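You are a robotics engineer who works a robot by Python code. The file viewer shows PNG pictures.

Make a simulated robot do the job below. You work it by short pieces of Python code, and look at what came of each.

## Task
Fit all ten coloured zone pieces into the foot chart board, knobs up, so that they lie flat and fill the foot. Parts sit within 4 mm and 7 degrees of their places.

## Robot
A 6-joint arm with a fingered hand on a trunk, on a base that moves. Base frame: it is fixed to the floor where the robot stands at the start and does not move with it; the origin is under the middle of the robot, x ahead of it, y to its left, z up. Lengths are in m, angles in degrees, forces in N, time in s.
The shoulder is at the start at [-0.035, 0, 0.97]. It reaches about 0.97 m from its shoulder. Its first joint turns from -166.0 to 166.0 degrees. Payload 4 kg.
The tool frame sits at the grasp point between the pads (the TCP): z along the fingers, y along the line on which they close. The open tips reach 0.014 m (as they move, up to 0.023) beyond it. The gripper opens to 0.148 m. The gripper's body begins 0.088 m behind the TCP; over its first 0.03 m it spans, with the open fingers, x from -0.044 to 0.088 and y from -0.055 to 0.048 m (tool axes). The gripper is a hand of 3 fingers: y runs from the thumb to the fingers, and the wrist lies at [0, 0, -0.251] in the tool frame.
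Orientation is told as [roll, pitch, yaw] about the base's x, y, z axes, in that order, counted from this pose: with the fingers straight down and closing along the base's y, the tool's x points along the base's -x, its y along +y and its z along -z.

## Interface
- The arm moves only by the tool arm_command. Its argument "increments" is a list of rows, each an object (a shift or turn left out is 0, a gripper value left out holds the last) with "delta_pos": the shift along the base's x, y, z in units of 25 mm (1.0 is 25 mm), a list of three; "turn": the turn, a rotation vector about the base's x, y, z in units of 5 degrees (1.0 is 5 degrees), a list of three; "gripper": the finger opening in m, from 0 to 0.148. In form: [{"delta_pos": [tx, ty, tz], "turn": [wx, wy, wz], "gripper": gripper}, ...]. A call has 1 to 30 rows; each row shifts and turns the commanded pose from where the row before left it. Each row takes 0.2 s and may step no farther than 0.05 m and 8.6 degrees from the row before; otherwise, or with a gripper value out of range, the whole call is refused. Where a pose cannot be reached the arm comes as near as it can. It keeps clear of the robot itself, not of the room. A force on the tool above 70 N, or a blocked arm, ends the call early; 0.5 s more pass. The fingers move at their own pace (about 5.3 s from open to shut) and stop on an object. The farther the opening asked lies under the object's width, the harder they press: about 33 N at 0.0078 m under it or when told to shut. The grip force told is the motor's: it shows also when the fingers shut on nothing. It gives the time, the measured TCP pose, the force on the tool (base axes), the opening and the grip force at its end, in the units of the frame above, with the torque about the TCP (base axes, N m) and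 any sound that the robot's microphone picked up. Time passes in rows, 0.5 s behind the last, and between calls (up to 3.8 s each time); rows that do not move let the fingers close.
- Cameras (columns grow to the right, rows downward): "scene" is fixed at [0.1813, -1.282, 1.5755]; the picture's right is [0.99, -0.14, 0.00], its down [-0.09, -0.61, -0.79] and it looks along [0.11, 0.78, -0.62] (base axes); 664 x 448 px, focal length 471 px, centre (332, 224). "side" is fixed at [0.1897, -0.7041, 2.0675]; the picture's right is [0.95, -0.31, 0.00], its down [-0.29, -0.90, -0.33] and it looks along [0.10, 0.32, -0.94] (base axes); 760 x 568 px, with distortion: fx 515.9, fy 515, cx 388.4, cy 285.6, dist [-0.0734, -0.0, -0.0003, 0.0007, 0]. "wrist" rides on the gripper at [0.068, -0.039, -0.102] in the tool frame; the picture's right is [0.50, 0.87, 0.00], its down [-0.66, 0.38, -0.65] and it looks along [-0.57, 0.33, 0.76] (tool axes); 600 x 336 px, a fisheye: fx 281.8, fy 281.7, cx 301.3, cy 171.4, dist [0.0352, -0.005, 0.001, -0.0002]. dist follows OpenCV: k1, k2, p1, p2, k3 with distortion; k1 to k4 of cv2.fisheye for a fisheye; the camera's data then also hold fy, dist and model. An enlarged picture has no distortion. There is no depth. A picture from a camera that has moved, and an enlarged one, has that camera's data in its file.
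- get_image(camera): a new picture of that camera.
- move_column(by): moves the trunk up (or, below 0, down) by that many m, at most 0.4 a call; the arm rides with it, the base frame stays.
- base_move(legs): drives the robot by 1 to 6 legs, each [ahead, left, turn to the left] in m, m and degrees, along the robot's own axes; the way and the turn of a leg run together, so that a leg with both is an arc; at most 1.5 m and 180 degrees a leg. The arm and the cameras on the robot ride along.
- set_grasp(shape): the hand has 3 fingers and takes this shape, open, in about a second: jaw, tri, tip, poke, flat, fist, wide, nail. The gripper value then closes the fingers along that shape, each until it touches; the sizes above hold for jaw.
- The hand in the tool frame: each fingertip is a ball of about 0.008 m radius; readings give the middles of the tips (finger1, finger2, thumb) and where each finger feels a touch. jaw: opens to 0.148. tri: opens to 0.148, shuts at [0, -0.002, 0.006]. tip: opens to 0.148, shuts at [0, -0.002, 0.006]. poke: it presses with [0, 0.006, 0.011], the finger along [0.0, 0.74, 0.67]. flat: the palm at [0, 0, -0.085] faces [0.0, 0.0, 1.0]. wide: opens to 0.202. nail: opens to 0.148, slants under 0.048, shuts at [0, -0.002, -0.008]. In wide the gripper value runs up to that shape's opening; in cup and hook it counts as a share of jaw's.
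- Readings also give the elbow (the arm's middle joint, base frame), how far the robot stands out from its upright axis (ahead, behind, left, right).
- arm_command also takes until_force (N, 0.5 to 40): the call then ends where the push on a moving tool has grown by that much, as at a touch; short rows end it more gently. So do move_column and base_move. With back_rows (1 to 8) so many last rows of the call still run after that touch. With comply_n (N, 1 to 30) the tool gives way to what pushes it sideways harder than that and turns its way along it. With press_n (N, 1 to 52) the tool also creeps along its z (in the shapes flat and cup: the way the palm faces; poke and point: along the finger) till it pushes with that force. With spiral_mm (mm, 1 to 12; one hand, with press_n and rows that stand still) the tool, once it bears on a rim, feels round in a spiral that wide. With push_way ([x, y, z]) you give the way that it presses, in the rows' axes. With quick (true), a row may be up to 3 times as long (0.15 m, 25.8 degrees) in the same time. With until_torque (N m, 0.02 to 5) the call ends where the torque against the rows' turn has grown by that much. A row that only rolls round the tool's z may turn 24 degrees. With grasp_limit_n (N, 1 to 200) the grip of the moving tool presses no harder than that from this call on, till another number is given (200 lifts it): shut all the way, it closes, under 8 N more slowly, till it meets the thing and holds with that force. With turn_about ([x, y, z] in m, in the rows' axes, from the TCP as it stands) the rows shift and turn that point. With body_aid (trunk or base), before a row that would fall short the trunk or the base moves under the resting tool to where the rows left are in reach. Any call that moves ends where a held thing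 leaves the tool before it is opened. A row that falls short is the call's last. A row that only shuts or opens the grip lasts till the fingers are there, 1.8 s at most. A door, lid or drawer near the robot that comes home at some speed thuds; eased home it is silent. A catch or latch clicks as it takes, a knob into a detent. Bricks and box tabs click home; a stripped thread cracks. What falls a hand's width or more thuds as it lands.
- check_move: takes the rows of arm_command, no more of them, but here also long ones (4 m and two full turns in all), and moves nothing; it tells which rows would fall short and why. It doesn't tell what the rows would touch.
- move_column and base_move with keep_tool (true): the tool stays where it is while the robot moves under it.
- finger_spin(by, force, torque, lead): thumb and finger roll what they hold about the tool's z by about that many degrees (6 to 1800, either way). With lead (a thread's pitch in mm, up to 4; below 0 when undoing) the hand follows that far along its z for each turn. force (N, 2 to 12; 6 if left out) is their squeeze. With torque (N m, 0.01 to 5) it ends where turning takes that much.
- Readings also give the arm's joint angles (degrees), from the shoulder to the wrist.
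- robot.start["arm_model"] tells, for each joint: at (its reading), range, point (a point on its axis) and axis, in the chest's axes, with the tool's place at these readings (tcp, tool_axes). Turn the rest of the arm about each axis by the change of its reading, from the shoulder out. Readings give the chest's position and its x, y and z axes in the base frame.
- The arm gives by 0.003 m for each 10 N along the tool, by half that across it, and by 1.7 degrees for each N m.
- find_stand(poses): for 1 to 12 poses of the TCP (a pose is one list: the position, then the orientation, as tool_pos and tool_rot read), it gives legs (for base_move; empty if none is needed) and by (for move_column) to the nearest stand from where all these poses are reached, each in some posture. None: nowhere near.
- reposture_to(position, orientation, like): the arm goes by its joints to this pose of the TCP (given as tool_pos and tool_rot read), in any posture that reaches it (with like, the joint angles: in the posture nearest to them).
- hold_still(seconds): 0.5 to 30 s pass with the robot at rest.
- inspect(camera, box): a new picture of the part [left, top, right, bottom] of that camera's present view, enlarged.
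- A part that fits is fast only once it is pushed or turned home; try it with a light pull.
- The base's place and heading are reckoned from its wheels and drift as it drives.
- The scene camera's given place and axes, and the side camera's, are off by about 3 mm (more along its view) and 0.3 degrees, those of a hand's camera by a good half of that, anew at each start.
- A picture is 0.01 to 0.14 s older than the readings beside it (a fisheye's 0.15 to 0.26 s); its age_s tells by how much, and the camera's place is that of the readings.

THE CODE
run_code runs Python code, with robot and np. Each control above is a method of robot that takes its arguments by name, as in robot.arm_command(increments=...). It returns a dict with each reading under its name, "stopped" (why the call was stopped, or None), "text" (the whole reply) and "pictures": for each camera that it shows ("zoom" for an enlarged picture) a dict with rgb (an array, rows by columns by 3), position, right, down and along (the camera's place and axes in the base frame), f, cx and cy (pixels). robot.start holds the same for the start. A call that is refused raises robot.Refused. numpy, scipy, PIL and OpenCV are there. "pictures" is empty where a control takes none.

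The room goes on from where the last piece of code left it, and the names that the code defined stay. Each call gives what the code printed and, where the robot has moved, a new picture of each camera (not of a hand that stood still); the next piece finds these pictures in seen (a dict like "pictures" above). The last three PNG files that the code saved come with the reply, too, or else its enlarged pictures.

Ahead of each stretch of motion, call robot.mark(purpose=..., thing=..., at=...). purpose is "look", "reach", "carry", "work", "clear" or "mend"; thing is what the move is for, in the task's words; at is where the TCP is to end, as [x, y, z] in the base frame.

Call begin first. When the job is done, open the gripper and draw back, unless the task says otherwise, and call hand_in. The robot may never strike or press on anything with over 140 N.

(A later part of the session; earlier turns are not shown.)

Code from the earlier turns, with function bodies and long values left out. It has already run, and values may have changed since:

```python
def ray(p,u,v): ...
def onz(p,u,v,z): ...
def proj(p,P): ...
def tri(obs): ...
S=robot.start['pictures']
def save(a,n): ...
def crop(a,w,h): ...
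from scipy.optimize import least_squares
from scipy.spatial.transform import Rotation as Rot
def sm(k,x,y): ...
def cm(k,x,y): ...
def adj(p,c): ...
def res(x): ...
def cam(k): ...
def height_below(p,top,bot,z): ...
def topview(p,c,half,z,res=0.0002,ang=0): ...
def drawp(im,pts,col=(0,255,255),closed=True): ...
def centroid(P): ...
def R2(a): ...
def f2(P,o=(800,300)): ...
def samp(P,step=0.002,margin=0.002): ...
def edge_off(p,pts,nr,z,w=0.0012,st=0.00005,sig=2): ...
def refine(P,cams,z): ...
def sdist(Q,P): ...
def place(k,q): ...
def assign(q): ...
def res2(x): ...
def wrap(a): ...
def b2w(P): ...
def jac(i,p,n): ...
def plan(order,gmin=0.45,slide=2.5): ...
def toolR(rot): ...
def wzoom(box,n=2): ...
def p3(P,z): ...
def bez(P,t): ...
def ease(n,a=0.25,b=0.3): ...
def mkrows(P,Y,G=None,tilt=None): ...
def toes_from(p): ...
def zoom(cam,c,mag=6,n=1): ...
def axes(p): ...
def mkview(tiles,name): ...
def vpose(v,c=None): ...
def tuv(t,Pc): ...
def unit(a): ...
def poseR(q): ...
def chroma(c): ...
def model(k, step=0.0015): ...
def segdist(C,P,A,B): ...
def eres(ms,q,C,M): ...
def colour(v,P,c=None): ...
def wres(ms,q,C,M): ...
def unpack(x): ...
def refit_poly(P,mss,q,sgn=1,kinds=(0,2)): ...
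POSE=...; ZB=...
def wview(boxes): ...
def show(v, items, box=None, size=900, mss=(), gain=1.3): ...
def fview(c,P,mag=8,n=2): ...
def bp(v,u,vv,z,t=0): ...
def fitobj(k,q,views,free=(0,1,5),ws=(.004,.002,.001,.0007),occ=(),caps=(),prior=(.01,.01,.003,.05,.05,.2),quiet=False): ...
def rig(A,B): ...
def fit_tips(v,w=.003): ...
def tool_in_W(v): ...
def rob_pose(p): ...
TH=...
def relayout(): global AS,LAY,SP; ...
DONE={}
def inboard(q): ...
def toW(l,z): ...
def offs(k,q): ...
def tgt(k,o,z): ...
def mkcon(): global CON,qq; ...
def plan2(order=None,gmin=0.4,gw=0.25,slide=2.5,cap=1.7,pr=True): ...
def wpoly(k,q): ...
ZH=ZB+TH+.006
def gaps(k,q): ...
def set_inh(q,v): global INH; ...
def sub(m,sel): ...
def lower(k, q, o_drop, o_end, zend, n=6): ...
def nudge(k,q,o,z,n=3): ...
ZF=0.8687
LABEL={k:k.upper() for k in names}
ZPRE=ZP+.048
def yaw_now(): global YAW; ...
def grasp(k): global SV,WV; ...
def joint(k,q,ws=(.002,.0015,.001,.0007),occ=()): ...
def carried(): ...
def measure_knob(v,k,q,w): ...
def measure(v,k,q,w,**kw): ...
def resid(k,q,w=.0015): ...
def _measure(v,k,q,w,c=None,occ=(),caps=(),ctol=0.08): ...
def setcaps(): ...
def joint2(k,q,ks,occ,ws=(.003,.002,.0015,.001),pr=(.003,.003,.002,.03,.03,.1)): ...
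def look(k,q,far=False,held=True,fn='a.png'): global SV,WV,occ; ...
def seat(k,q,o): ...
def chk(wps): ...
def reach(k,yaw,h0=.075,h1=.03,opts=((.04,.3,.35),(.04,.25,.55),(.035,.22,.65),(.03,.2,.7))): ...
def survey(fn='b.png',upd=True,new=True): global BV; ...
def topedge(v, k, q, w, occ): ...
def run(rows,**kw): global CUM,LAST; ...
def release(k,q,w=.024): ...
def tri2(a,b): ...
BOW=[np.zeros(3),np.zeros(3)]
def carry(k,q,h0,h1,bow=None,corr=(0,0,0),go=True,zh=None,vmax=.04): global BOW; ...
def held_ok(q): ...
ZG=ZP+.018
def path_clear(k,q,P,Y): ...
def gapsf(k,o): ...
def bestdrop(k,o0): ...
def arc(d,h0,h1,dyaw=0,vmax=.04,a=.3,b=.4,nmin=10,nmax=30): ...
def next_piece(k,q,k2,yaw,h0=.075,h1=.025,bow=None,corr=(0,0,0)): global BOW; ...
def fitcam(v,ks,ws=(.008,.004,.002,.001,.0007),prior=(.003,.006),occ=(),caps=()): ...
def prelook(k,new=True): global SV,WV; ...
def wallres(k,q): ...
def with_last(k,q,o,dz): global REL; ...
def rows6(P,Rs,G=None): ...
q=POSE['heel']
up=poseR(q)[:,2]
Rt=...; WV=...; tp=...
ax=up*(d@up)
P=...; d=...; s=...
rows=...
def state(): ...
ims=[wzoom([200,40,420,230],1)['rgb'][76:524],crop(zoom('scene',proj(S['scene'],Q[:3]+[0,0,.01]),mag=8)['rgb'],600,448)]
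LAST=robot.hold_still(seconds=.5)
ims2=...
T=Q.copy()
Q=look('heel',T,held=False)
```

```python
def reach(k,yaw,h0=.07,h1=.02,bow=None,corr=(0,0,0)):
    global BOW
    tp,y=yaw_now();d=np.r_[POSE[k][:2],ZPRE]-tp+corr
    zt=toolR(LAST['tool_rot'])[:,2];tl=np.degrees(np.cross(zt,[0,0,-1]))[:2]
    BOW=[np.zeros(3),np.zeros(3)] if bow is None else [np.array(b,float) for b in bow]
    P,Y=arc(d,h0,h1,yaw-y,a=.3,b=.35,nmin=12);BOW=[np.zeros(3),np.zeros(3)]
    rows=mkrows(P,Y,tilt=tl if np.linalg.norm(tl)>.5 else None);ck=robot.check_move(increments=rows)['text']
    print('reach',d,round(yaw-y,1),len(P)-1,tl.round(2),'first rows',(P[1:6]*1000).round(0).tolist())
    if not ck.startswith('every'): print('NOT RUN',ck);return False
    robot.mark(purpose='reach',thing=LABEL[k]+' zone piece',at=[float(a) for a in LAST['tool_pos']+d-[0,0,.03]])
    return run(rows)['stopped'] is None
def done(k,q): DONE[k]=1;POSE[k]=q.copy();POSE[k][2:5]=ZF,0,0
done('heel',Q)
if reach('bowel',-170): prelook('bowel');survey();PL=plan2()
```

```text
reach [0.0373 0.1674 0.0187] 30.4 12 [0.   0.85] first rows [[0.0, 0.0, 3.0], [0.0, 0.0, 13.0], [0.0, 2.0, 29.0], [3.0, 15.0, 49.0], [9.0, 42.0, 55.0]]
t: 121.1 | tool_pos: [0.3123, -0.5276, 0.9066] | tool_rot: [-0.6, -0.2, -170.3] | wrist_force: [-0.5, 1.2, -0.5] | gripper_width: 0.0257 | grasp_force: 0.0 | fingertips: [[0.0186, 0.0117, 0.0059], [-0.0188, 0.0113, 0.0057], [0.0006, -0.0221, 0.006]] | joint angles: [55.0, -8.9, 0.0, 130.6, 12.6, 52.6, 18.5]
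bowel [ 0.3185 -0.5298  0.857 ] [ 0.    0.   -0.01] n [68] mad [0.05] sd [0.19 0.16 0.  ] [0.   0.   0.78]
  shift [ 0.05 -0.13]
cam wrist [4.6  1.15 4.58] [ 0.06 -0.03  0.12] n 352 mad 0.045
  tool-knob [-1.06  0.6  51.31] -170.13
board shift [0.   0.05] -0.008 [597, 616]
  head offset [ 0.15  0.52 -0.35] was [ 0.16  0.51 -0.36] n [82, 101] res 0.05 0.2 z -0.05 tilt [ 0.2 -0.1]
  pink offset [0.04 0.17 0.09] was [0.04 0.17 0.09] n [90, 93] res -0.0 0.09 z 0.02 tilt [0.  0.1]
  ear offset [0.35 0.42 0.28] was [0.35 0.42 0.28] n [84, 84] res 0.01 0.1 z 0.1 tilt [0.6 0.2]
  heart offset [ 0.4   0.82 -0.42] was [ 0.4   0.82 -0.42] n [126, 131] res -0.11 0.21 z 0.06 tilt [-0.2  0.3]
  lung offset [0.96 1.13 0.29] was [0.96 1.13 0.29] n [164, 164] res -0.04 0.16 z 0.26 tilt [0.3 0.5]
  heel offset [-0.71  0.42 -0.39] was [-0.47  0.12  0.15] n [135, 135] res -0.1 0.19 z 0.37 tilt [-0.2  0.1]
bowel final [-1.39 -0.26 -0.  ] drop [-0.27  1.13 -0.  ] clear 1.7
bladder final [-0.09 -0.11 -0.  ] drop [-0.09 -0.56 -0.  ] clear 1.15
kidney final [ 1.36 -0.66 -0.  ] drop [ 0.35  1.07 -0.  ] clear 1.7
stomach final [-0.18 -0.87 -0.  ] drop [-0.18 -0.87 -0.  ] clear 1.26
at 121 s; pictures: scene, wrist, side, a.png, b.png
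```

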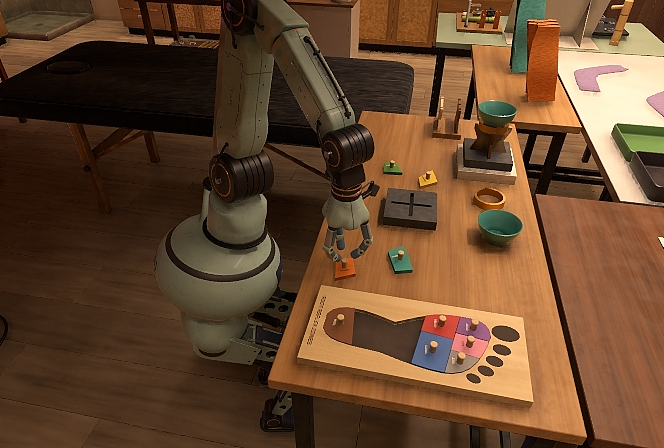

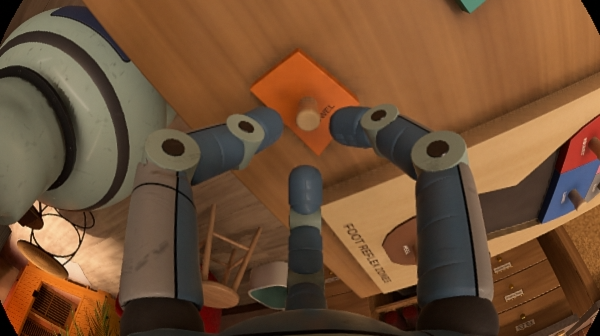

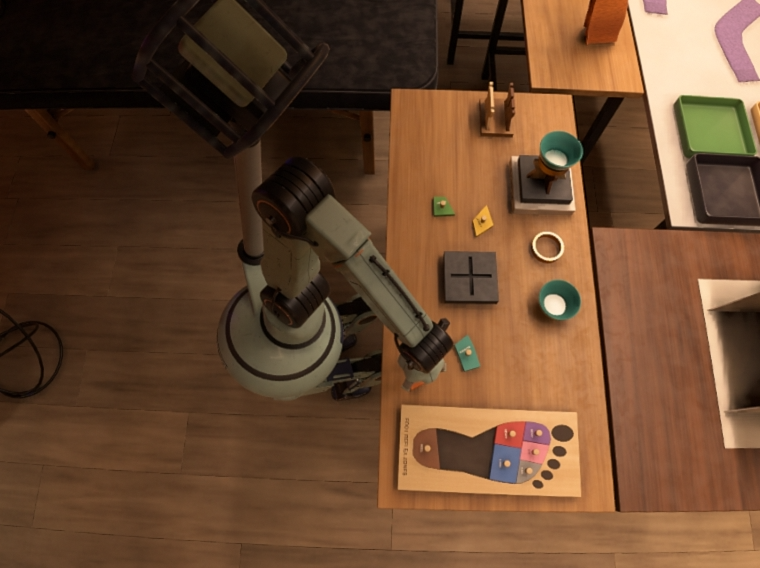

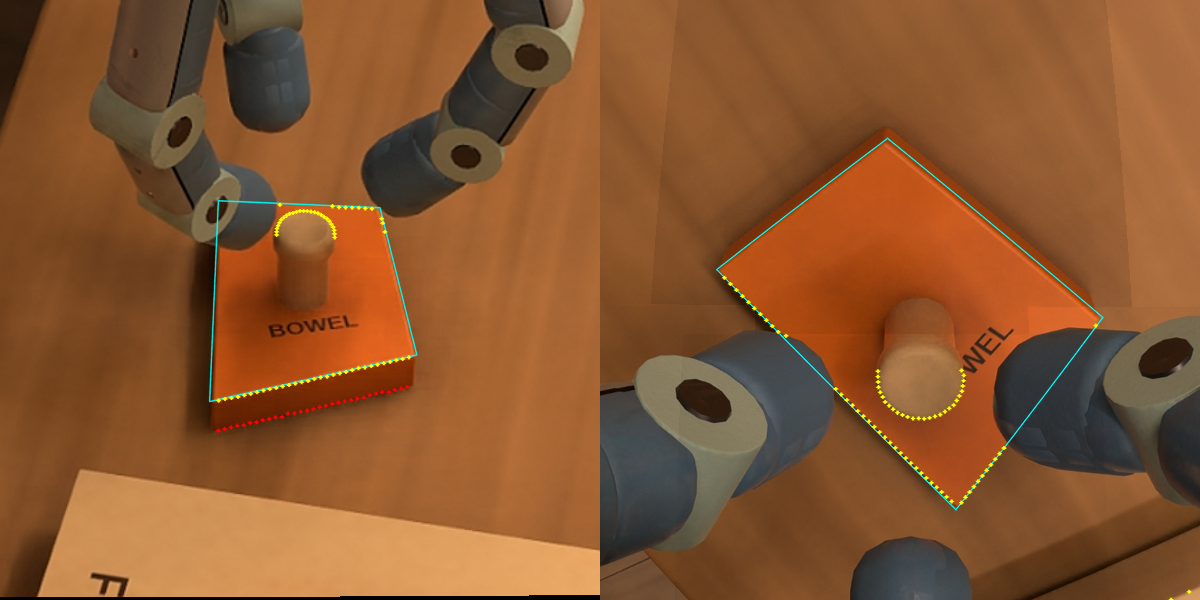

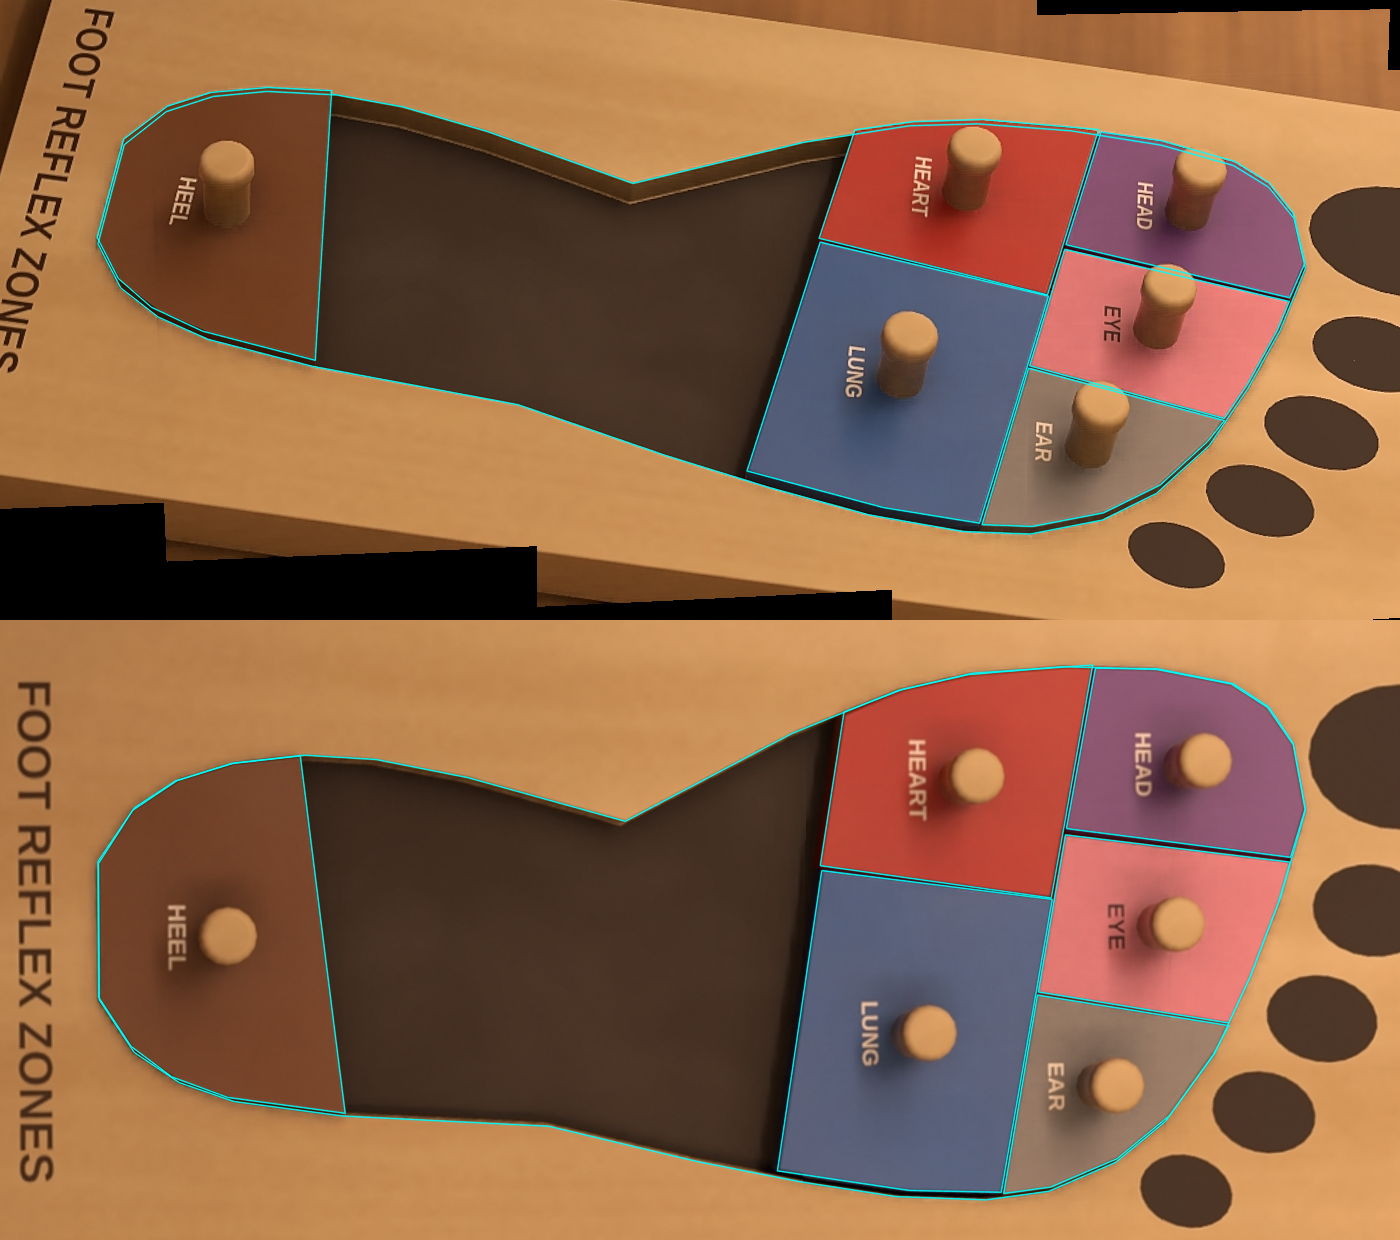

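```python
prelook('bowel'); print(WV['c'], POSE['bowel'], ZG, ZPRE, ZH)
```

```text
bowel [ 0.3185 -0.5298  0.857 ] [0.   0.   0.02] n [67] mad [0.05] sd [0.19 0.17 0.  ] [0.   0.   0.79]
  shift [ 0.07 -0.13]
cam wrist [4.62 1.15 4.6 ] [ 0.06 -0.03  0.12] n 351 mad 0.046
  tool-knob [-1.04  0.61 51.32] -170.13
[ 0.0046  0.0011  0.0046  0.001  -0.0005  0.0021] [ 0.3185 -0.5297  0.857   0.      0.     -0.0027] 0.87500241260378 0.90500241260378 0.8825531837844639
at 121 s; pictures: a.png
```

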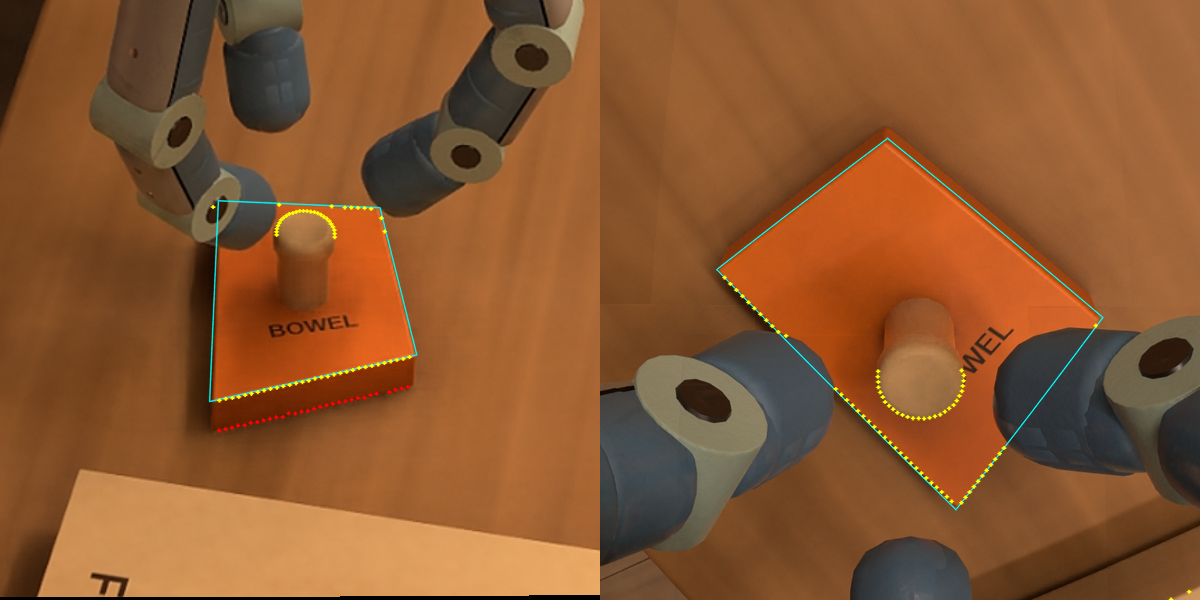

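```python
ks=['bowel','bladder','board']
mss=[]
for k_ in ks:
    m=measure(WV,k_,POSE[k_],.001)
    if k_=='board': m=sub(m,(m['K']!=3)|(m['face']<-.02)|(m['face']>.35))
    if len(m['K']): mss.append(m);print(k_,len(m['K']),np.bincount(m['K']))
c0=WV['c'].copy()
for z in(.001,.002,.003,.004,.0046,.0055):
    def f(x):
        c=np.r_[x[:2],z,x[2:]];C,M=vpose(WV,c);return np.concatenate([wres(m,POSE[m['k']],C,M) for m in mss])
    so=least_squares(f,np.delete(c0,2),x_scale=1e-3,loss='cauchy',f_scale=1)
    WV['c']=np.r_[so.x[:2],z,so.x[2:]];print(z,round(so.cost,1),((tool_in_W(WV)[0]-POSE['bowel'][:3])*1000).round(2),np.degrees(so.x[2:]).round(2))
WV['c']=c0
```

```text
bowel 75 [47  0  0  0  0  0 28]
bladder 32 [24  0  8]
board 271 [  0   0   0 141 130]
0.001 195.1 [-2.95 -0.84 48.24] [-0.4   0.07  0.26]
0.002 167.3 [-2.5  -0.45 49.08] [-0.27  0.02  0.24]
0.003 134.9 [-2.   -0.05 49.92] [-0.15 -0.02  0.21]
0.004 100.7 [-1.42  0.35 50.79] [-0.02 -0.04  0.16]
0.0046 89.7 [-1.13  0.57 51.31] [ 0.06 -0.04  0.14]
0.0055 99.9 [-0.7   0.89 52.08] [ 0.19 -0.05  0.11]
at 121 s; pictures: none, as the robot has not moved
```

```python
z=.0037
def f(x):
    c=np.r_[x[:2],z,x[2:]];C,M=vpose(WV,c);return np.concatenate([wres(m,POSE[m['k']],C,M) for m in mss])
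so=least_squares(f,np.delete(c0,2),x_scale=1e-3,loss='cauchy',f_scale=1);WV['c']=np.r_[so.x[:2],z,so.x[2:]]
k='bowel'
for o in([0,1,0],[1,2,0],[1.5,3,0],[2,3,0]): print(o,gaps(k,tgt(k,np.array(o,float),ZF)))
print('fin',gaps(k,tgt(k,PL[k]['fin'],ZF)))
QH=grasp(k)
print(held_ok(QH))
if held_ok(QH): T=carry(k,QH,.075,.05,go=False)
```

```text
[0, 1, 0] {'wall': 1.08, 'heel': 1.87}
[1, 2, 0] {'wall': 2.13, 'heel': 2.98}
[1.5, 3, 0] {'wall': 3.16, 'heel': 3.6}
[2, 3, 0] {'wall': 3.19, 'heel': 4.09}
fin {'wall': -0.26, 'heel': 0.34}
t: 123.8 | tool_pos: [0.3141, -0.5267, 0.8728] | tool_rot: [-0.5, -0.2, -170.4] | wrist_force: [-1.7, 0.9, 4.4] | gripper_width: 0.0094 | grasp_force: 15.1 | fingertips: [[0.0096, 0.0057, 0.0053], [-0.0107, 0.006, 0.0053], [0.0007, -0.009, 0.0043]] | touch: [[0.004, 0.0028, 0.0051], [-0.007, 0.0049, 0.0073], [0.0003, -0.0059, 0.007]] | joint angles: [53.7, -5.6, 0.0, 133.1, 13.5, 46.6, 18.1]
  joint n [114, 120] mad 0.031 cam adj [ 1.34  0.04 -0.31]
  grasp moved it [-0.17 -1.38  1.13] [-0.12  0.46  0.  ]
in hand [-1.71  1.79 16.55]
True
carry [ 0.0099 -0.2101  0.0244] -113.1 25 {'board': 6, 'heel': 4}
at 124 s; pictures: scene, wrist, side, b.png
```

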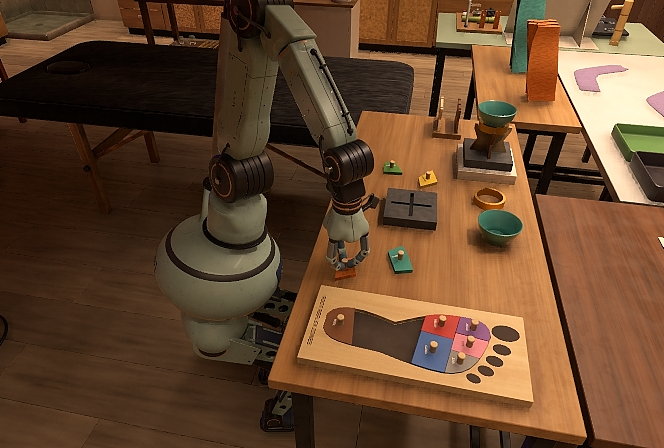

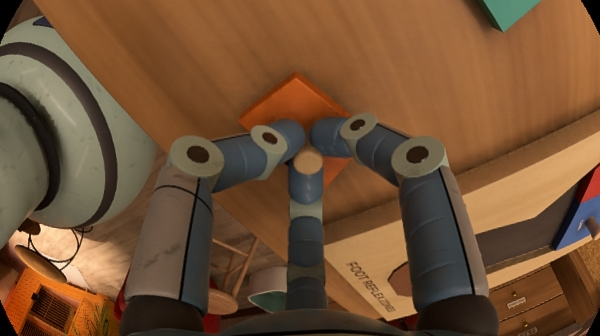

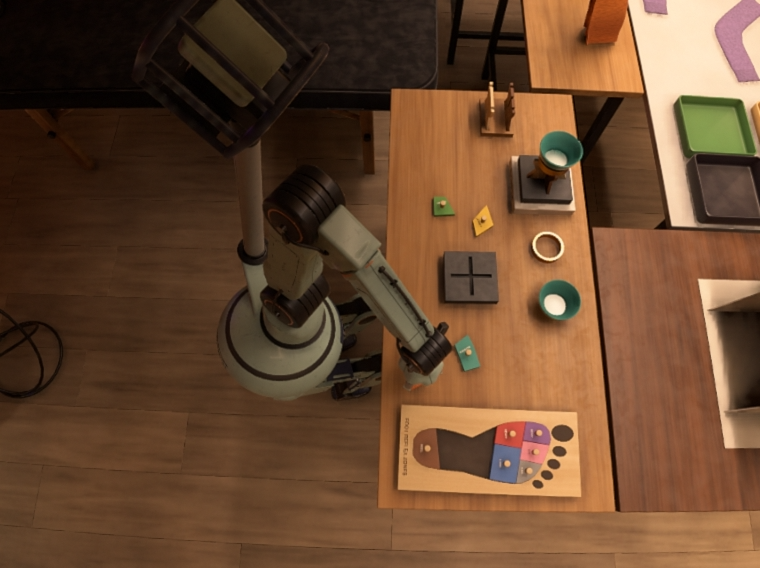

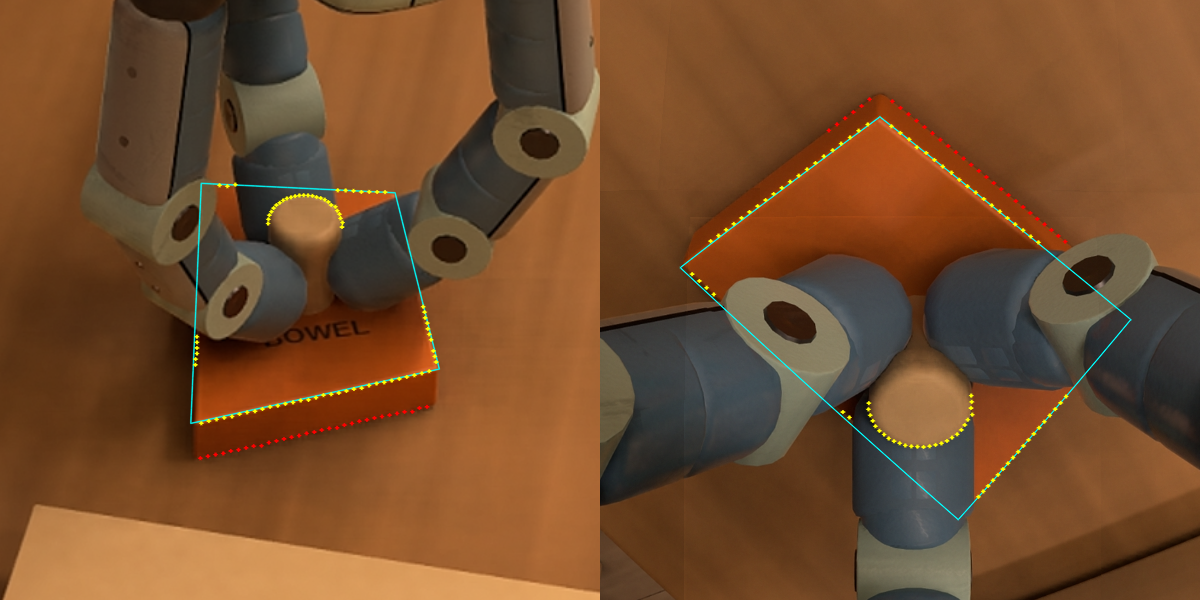

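```python
PL[k]['drop']=np.array([1.2,2.2,0.])
T=carry(k,QH,.075,.05,vmax=.035)
if T is not None: Q=look(k,T,far=True)
```

```text
carry [ 0.0117 -0.2096  0.0244] -113.1 26 {'board': 6, 'heel': 4}
t: 129.5 | tool_pos: [0.3281, -0.7372, 0.897] | tool_rot: [-0.7, 0.1, 77.0] | wrist_force: [-0.7, 0.9, -0.3] | gripper_width: 0.0094 | grasp_force: 14.7 | fingertips: [[0.0096, 0.0057, 0.0053], [-0.0107, 0.006, 0.0053], [0.0007, -0.009, 0.0043]] | touch: [[0.0043, 0.0029, 0.0054], [-0.0072, 0.0038, 0.0055], [-0.0004, -0.0044, 0.006]] | joint angles: [68.2, 18.8, 0.0, 98.0, 13.6, 59.1, 118.6]
cam wrist [ 8.11 -3.06 -0.18] [-0.01 -0.14  0.06] n 252 mad 0.026
  bowel [ 0.3311 -0.7371  0.8804] [   0.07   -0.4  -113.35] n [71, 106] p80 [0.16, 0.24] cam adj [ 0.11 -0.01 -0.2 ] sd [0.14 0.24 0.36] [0.61 0.42 0.42]
  vs carried guess [ 0.4  -0.33  0.61] [-0.25 -0.07 -0.4 ] | vs aim [ 0.96  0.76 -2.16] -0.13 | tool [-0.77 -0.04 77.15]
  OFFSET [ 1.83  3.26 -0.13] over floor 11.69 gaps {'wall': 3.49, 'heel': 4.02}
in hand [-1.41  1.33 15.81]
at 129 s; pictures: scene, wrist, side, a.png
```

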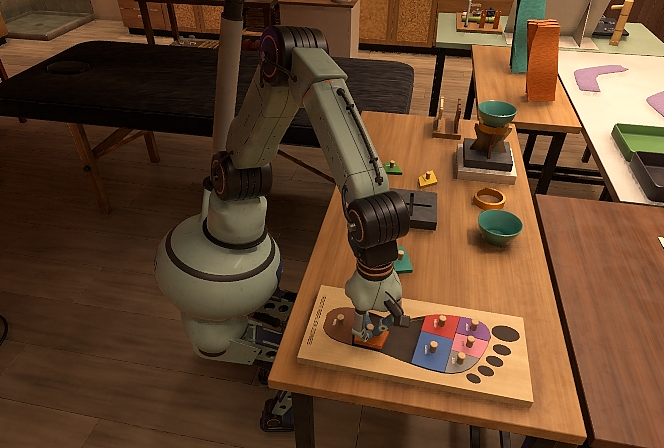

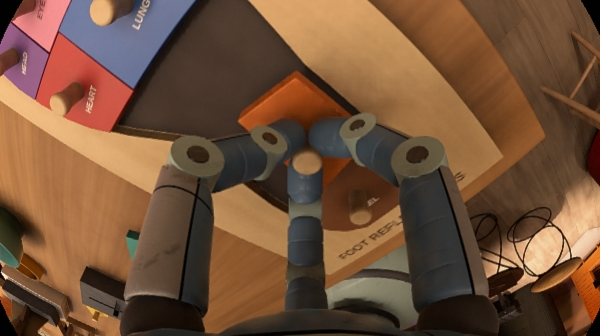

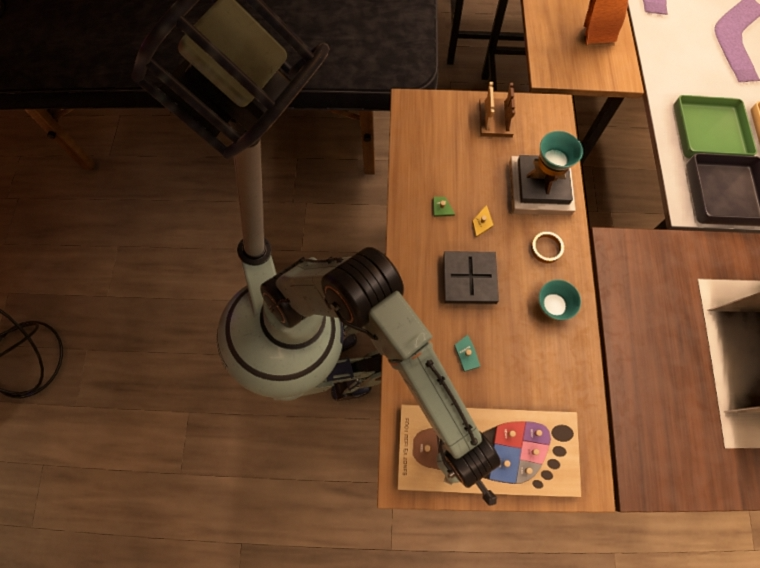

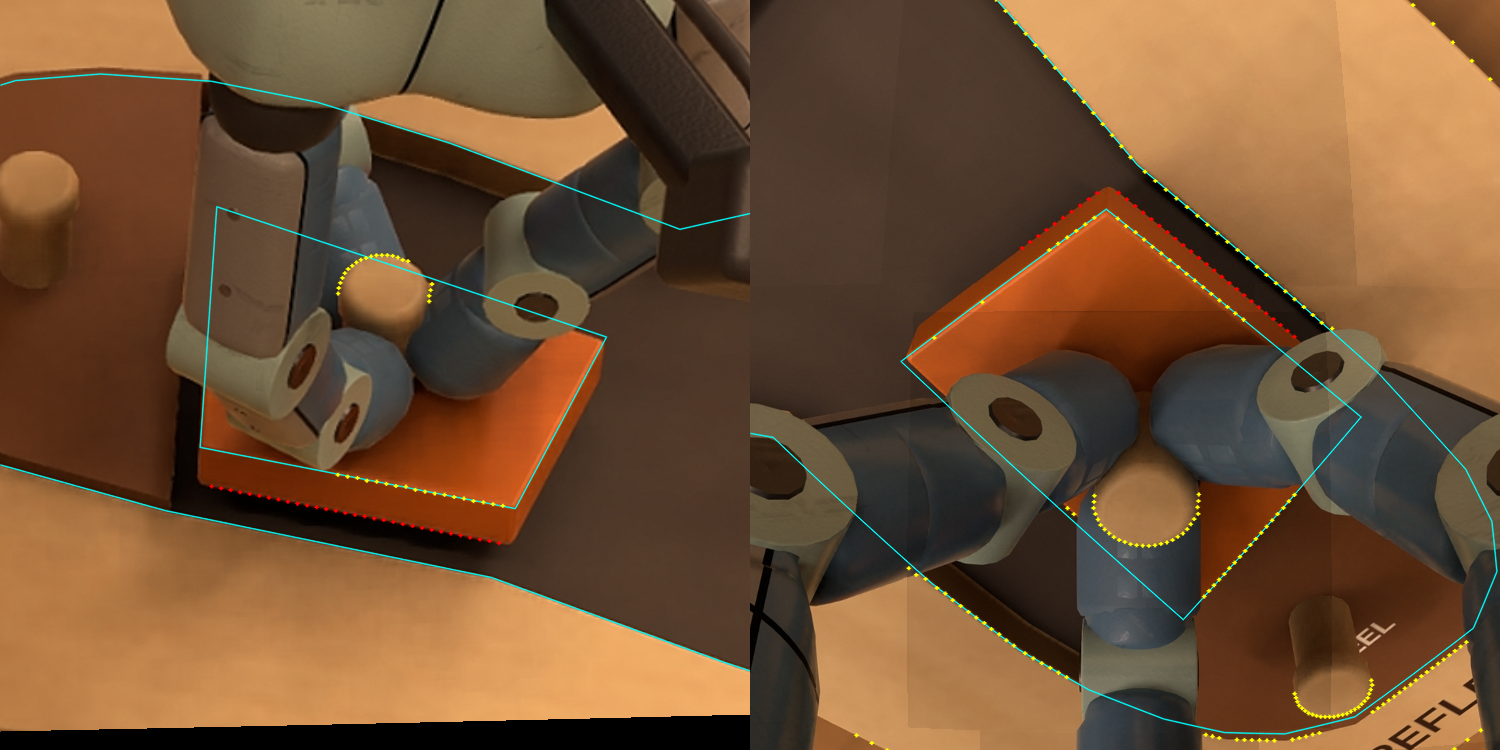

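```python
for o in([-1.2,0,0],[-1.2,0,-.3],[-1.2,0,.3],[-1.,-.1,0],[0,0,0]): print(o,gaps(k,tgt(k,np.array(o,float),ZF)))
rows,T=lower(k,Q,offs(k,Q)*[.9,.9,1],np.array([-1.15,0.0,-.1]),ZF+.0018,n=7); run(rows,until_force=5); Q=look(k,T)
```

```text
[-1.2, 0, 0] {'wall': 0.01, 'heel': 0.56}
[-1.2, 0, -0.3] {'wall': 0.13, 'heel': 0.73}
[-1.2, 0, 0.3] {'wall': -0.11, 'heel': 0.4}
[-1.0, -0.1, 0] {'wall': -0.08, 'heel': 0.75}
[0, 0, 0] {'wall': 0.08, 'heel': 1.76}
t: 131.0 | tool_pos: [0.3234, -0.7397, 0.8871] | tool_rot: [-0.7, 0.1, 77.0] | wrist_force: [0.4, 1.0, -0.6] | gripper_width: 0.0094 | grasp_force: 15.1 | fingertips: [[0.0096, 0.0057, 0.0053], [-0.0107, 0.006, 0.0053], [0.0007, -0.009, 0.0043]] | touch: [[0.0037, 0.0033, 0.0047], [-0.0066, 0.0047, 0.0057], [0.0006, -0.0053, 0.0057]] | joint angles: [68.4, 19.5, 0.0, 98.8, 13.8, 57.6, 117.9]
cam wrist [ 9.27 -2.14  3.28] [-0.06 -0.13  0.02] n 255 mad 0.024
  bowel [ 0.3277 -0.7385  0.8708] [  -0.42    0.17 -113.03] n [41, 78] p80 [0.47, 0.41] cam adj [ 0.29 -0.33 -0.48] sd [0.19 0.4  0.5 ] [0.88 0.5  0.69]
  vs carried guess [-0.19 -0.1  -0.92] [-0.47  0.58  0.35] | vs aim [0.57 0.61 0.29] 0.29 | tool [-0.73 -0.18 77.21]
  OFFSET [-0.83  0.77  0.19] over floor 2.09 gaps {'wall': 0.72, 'heel': 0.92}
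in hand [-1.28  1.64 16.46]
at 131 s; pictures: scene, wrist, side, a.png
```

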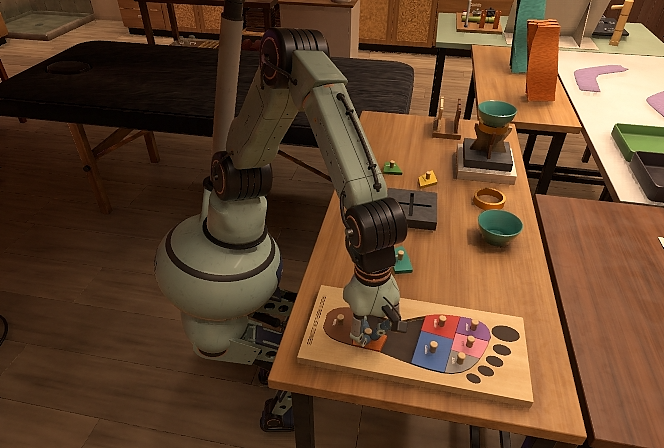

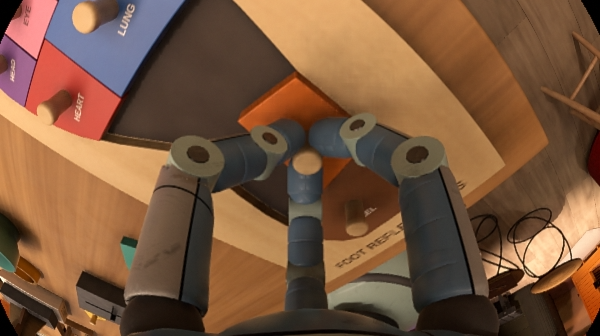

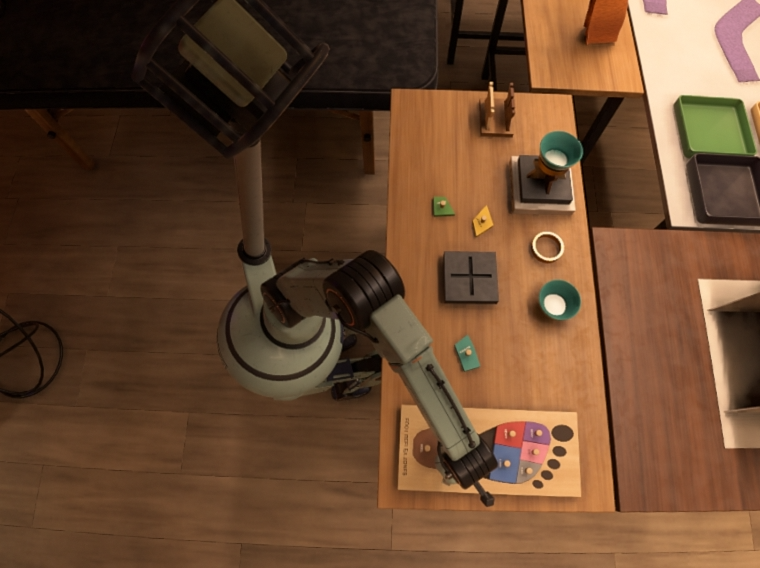

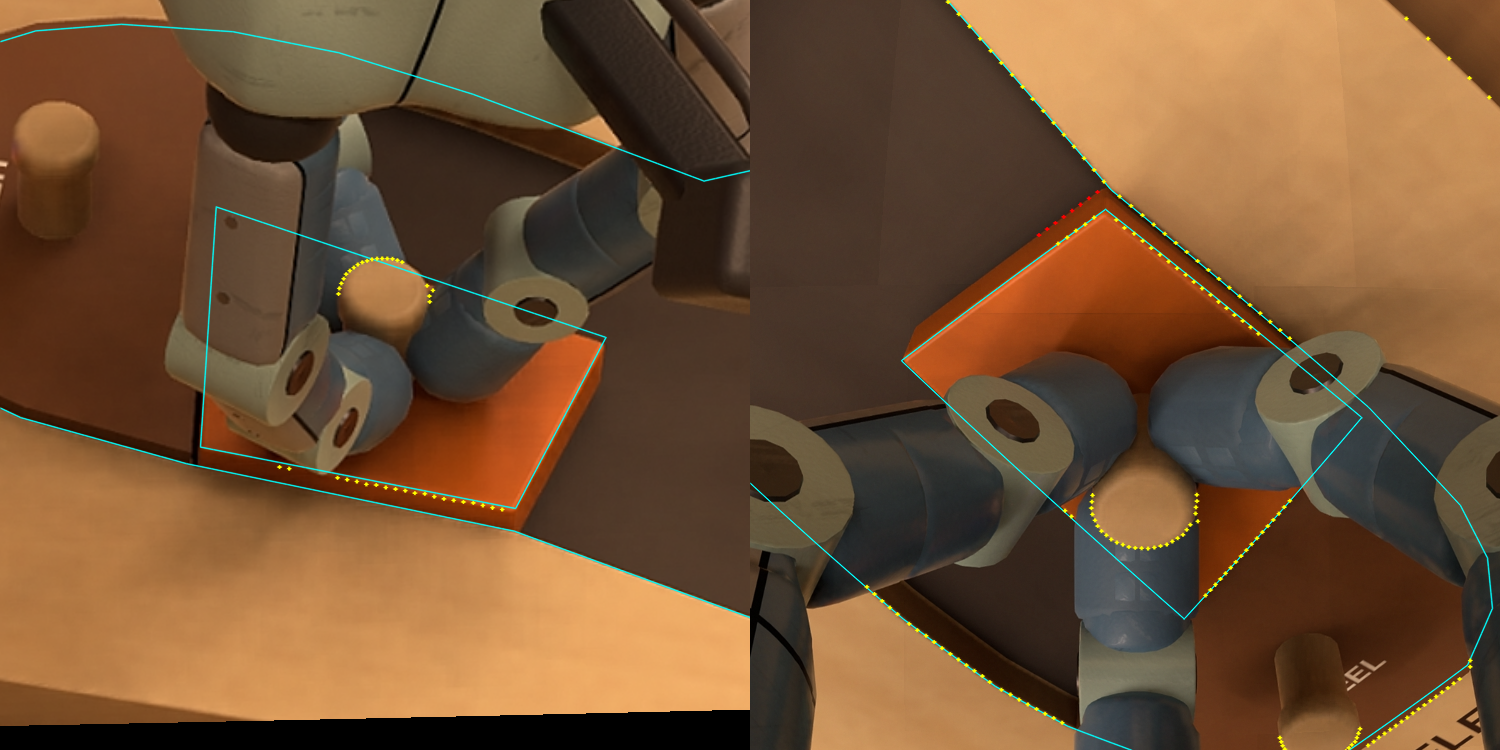

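```python
rows,T=nudge(k,Q,np.array([-1.3,-.35,-.1]),ZF+.0013,n=2); run(rows); Q=look(k,T)
```

```text
t: 131.7 | tool_pos: [0.3219, -0.74, 0.8882] | tool_rot: [-0.2, 0.0, 76.5] | wrist_force: [1.7, 2.3, -0.3] | gripper_width: 0.0094 | grasp_force: 14.9 | fingertips: [[0.0096, 0.0057, 0.0053], [-0.0107, 0.006, 0.0053], [0.0, -0.0102, 0.0051]] | touch: [[0.0043, 0.0028, 0.0044], [-0.0069, 0.0041, 0.0057], [-0.0007, -0.0048, 0.006]] | joint angles: [68.4, 19.7, 0.0, 98.5, 13.4, 58.0, 118.7]
cam wrist [ 8.66 -3.39 -0.11] [-0.1  -0.    0.09] n 251 mad 0.024
  bowel [ 0.3267 -0.739   0.8697] [  -0.91    0.19 -112.99] n [43, 92] p80 [0.26, 0.3] cam adj [ 0.21 -0.08 -0.27] sd [0.16 0.33 0.39] [0.69 0.45 0.62]
  vs carried guess [0.38 0.03 0.19] [-0.49 -0.44  0.62] | vs aim [-0.23  0.33 -0.32] 0.33 | tool [-0.24 -0.13 76.66]
  OFFSET [-1.64 -0.12  0.23] over floor 0.98 gaps {'wall': -0.23, 'heel': -0.01}
in hand [-1.33  1.34 16.12]
at 132 s; pictures: scene, wrist, side, a.png
```

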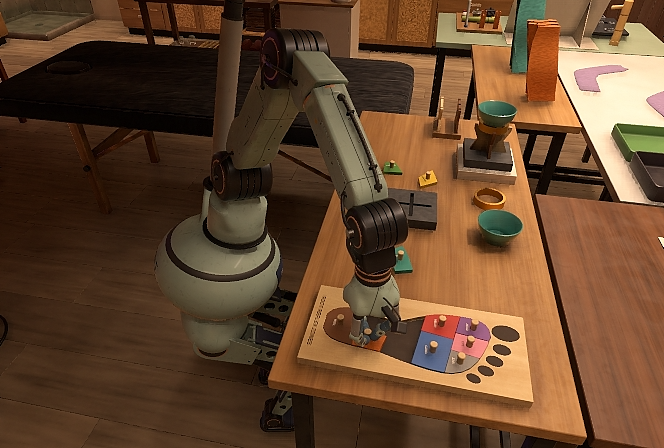

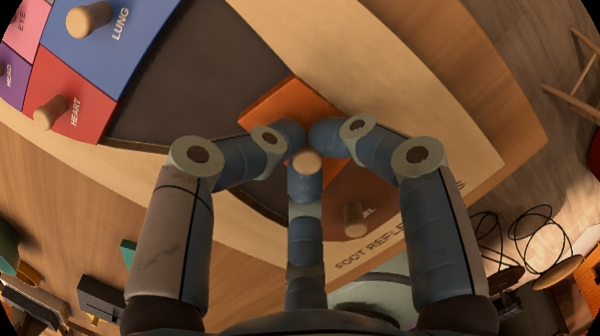

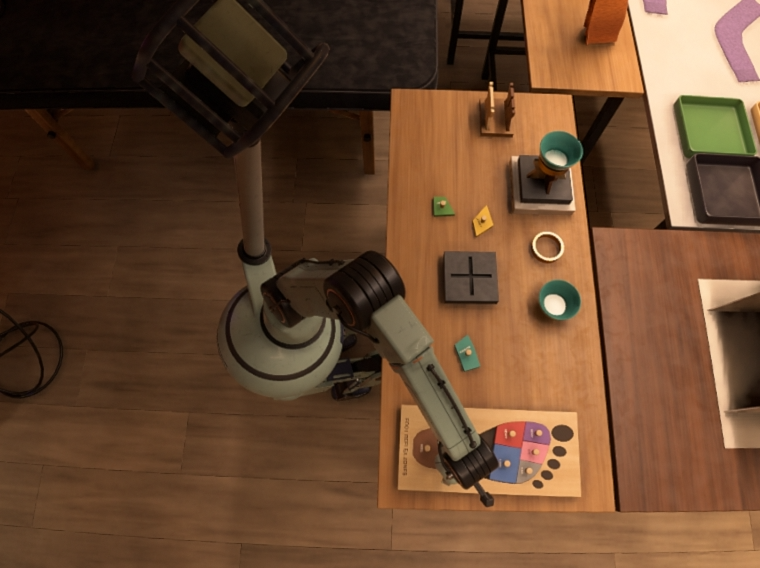

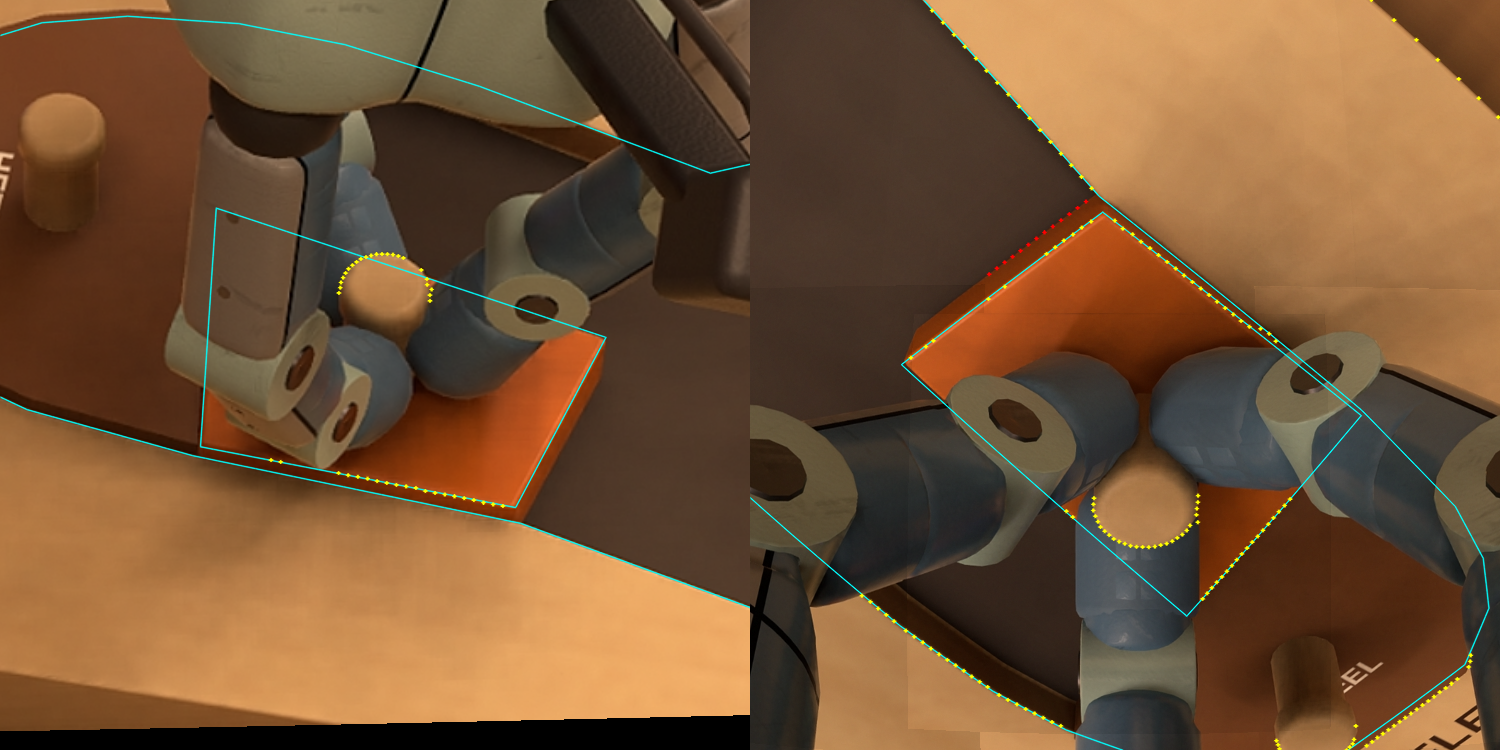

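```python
def letgo(k,Q):
    robot.mark(purpose='clear',thing=LABEL[k]+' zone piece',at=[float(a) for a in LAST['tool_pos']])
    run([dict(gripper=.027)],grasp_limit_n=1)
    T=Q.copy();T[2:5]=ZF,0,0
    return look(k,T,held=False)
Q=letgo(k,Q)
```

```text
t: 133.0 | tool_pos: [0.3207, -0.7399, 0.8866] | tool_rot: [-0.1, 0.1, 76.5] | wrist_force: [-0.5, 0.5, 2.4] | mean force: [0.31, 0.72, 0.35] | gripper_width: 0.0266 | grasp_force: 0.0 | fingertips: [[0.0181, 0.0095, 0.0061], [-0.0184, 0.0107, 0.0061], [0.0003, -0.0216, 0.0057]] | touch: [-, -, [0.0, -0.0228, 0.0149]] | joint angles: [68.4, 19.7, 0.0, 98.5, 13.3, 57.9, 118.7]
cam wrist [ 7.6  -2.61  1.6 ] [ 0.02 -0.06  0.06] n 197 mad 0.017
  bowel [ 0.3266 -0.7392  0.8688] [  -1.08    0.67 -113.36] n [36, 89] p80 [0.33, 0.37] cam adj [ 0.26 -0.13 -0.34] sd [0.14 0.34 0.44] [0.45 0.41 0.67]
  vs carried guess [-0.11 -0.19  0.09] [-1.08  0.67 -0.37] | vs aim [-0.11 -0.19  0.09] -0.37 | tool [-0.23 -0.06 76.64]
  OFFSET [-1.67 -0.34 -0.14] over floor 0.09 gaps {'wall': -0.3, 'heel': 0.13}
at 133 s; pictures: scene, wrist, side, a.png
```

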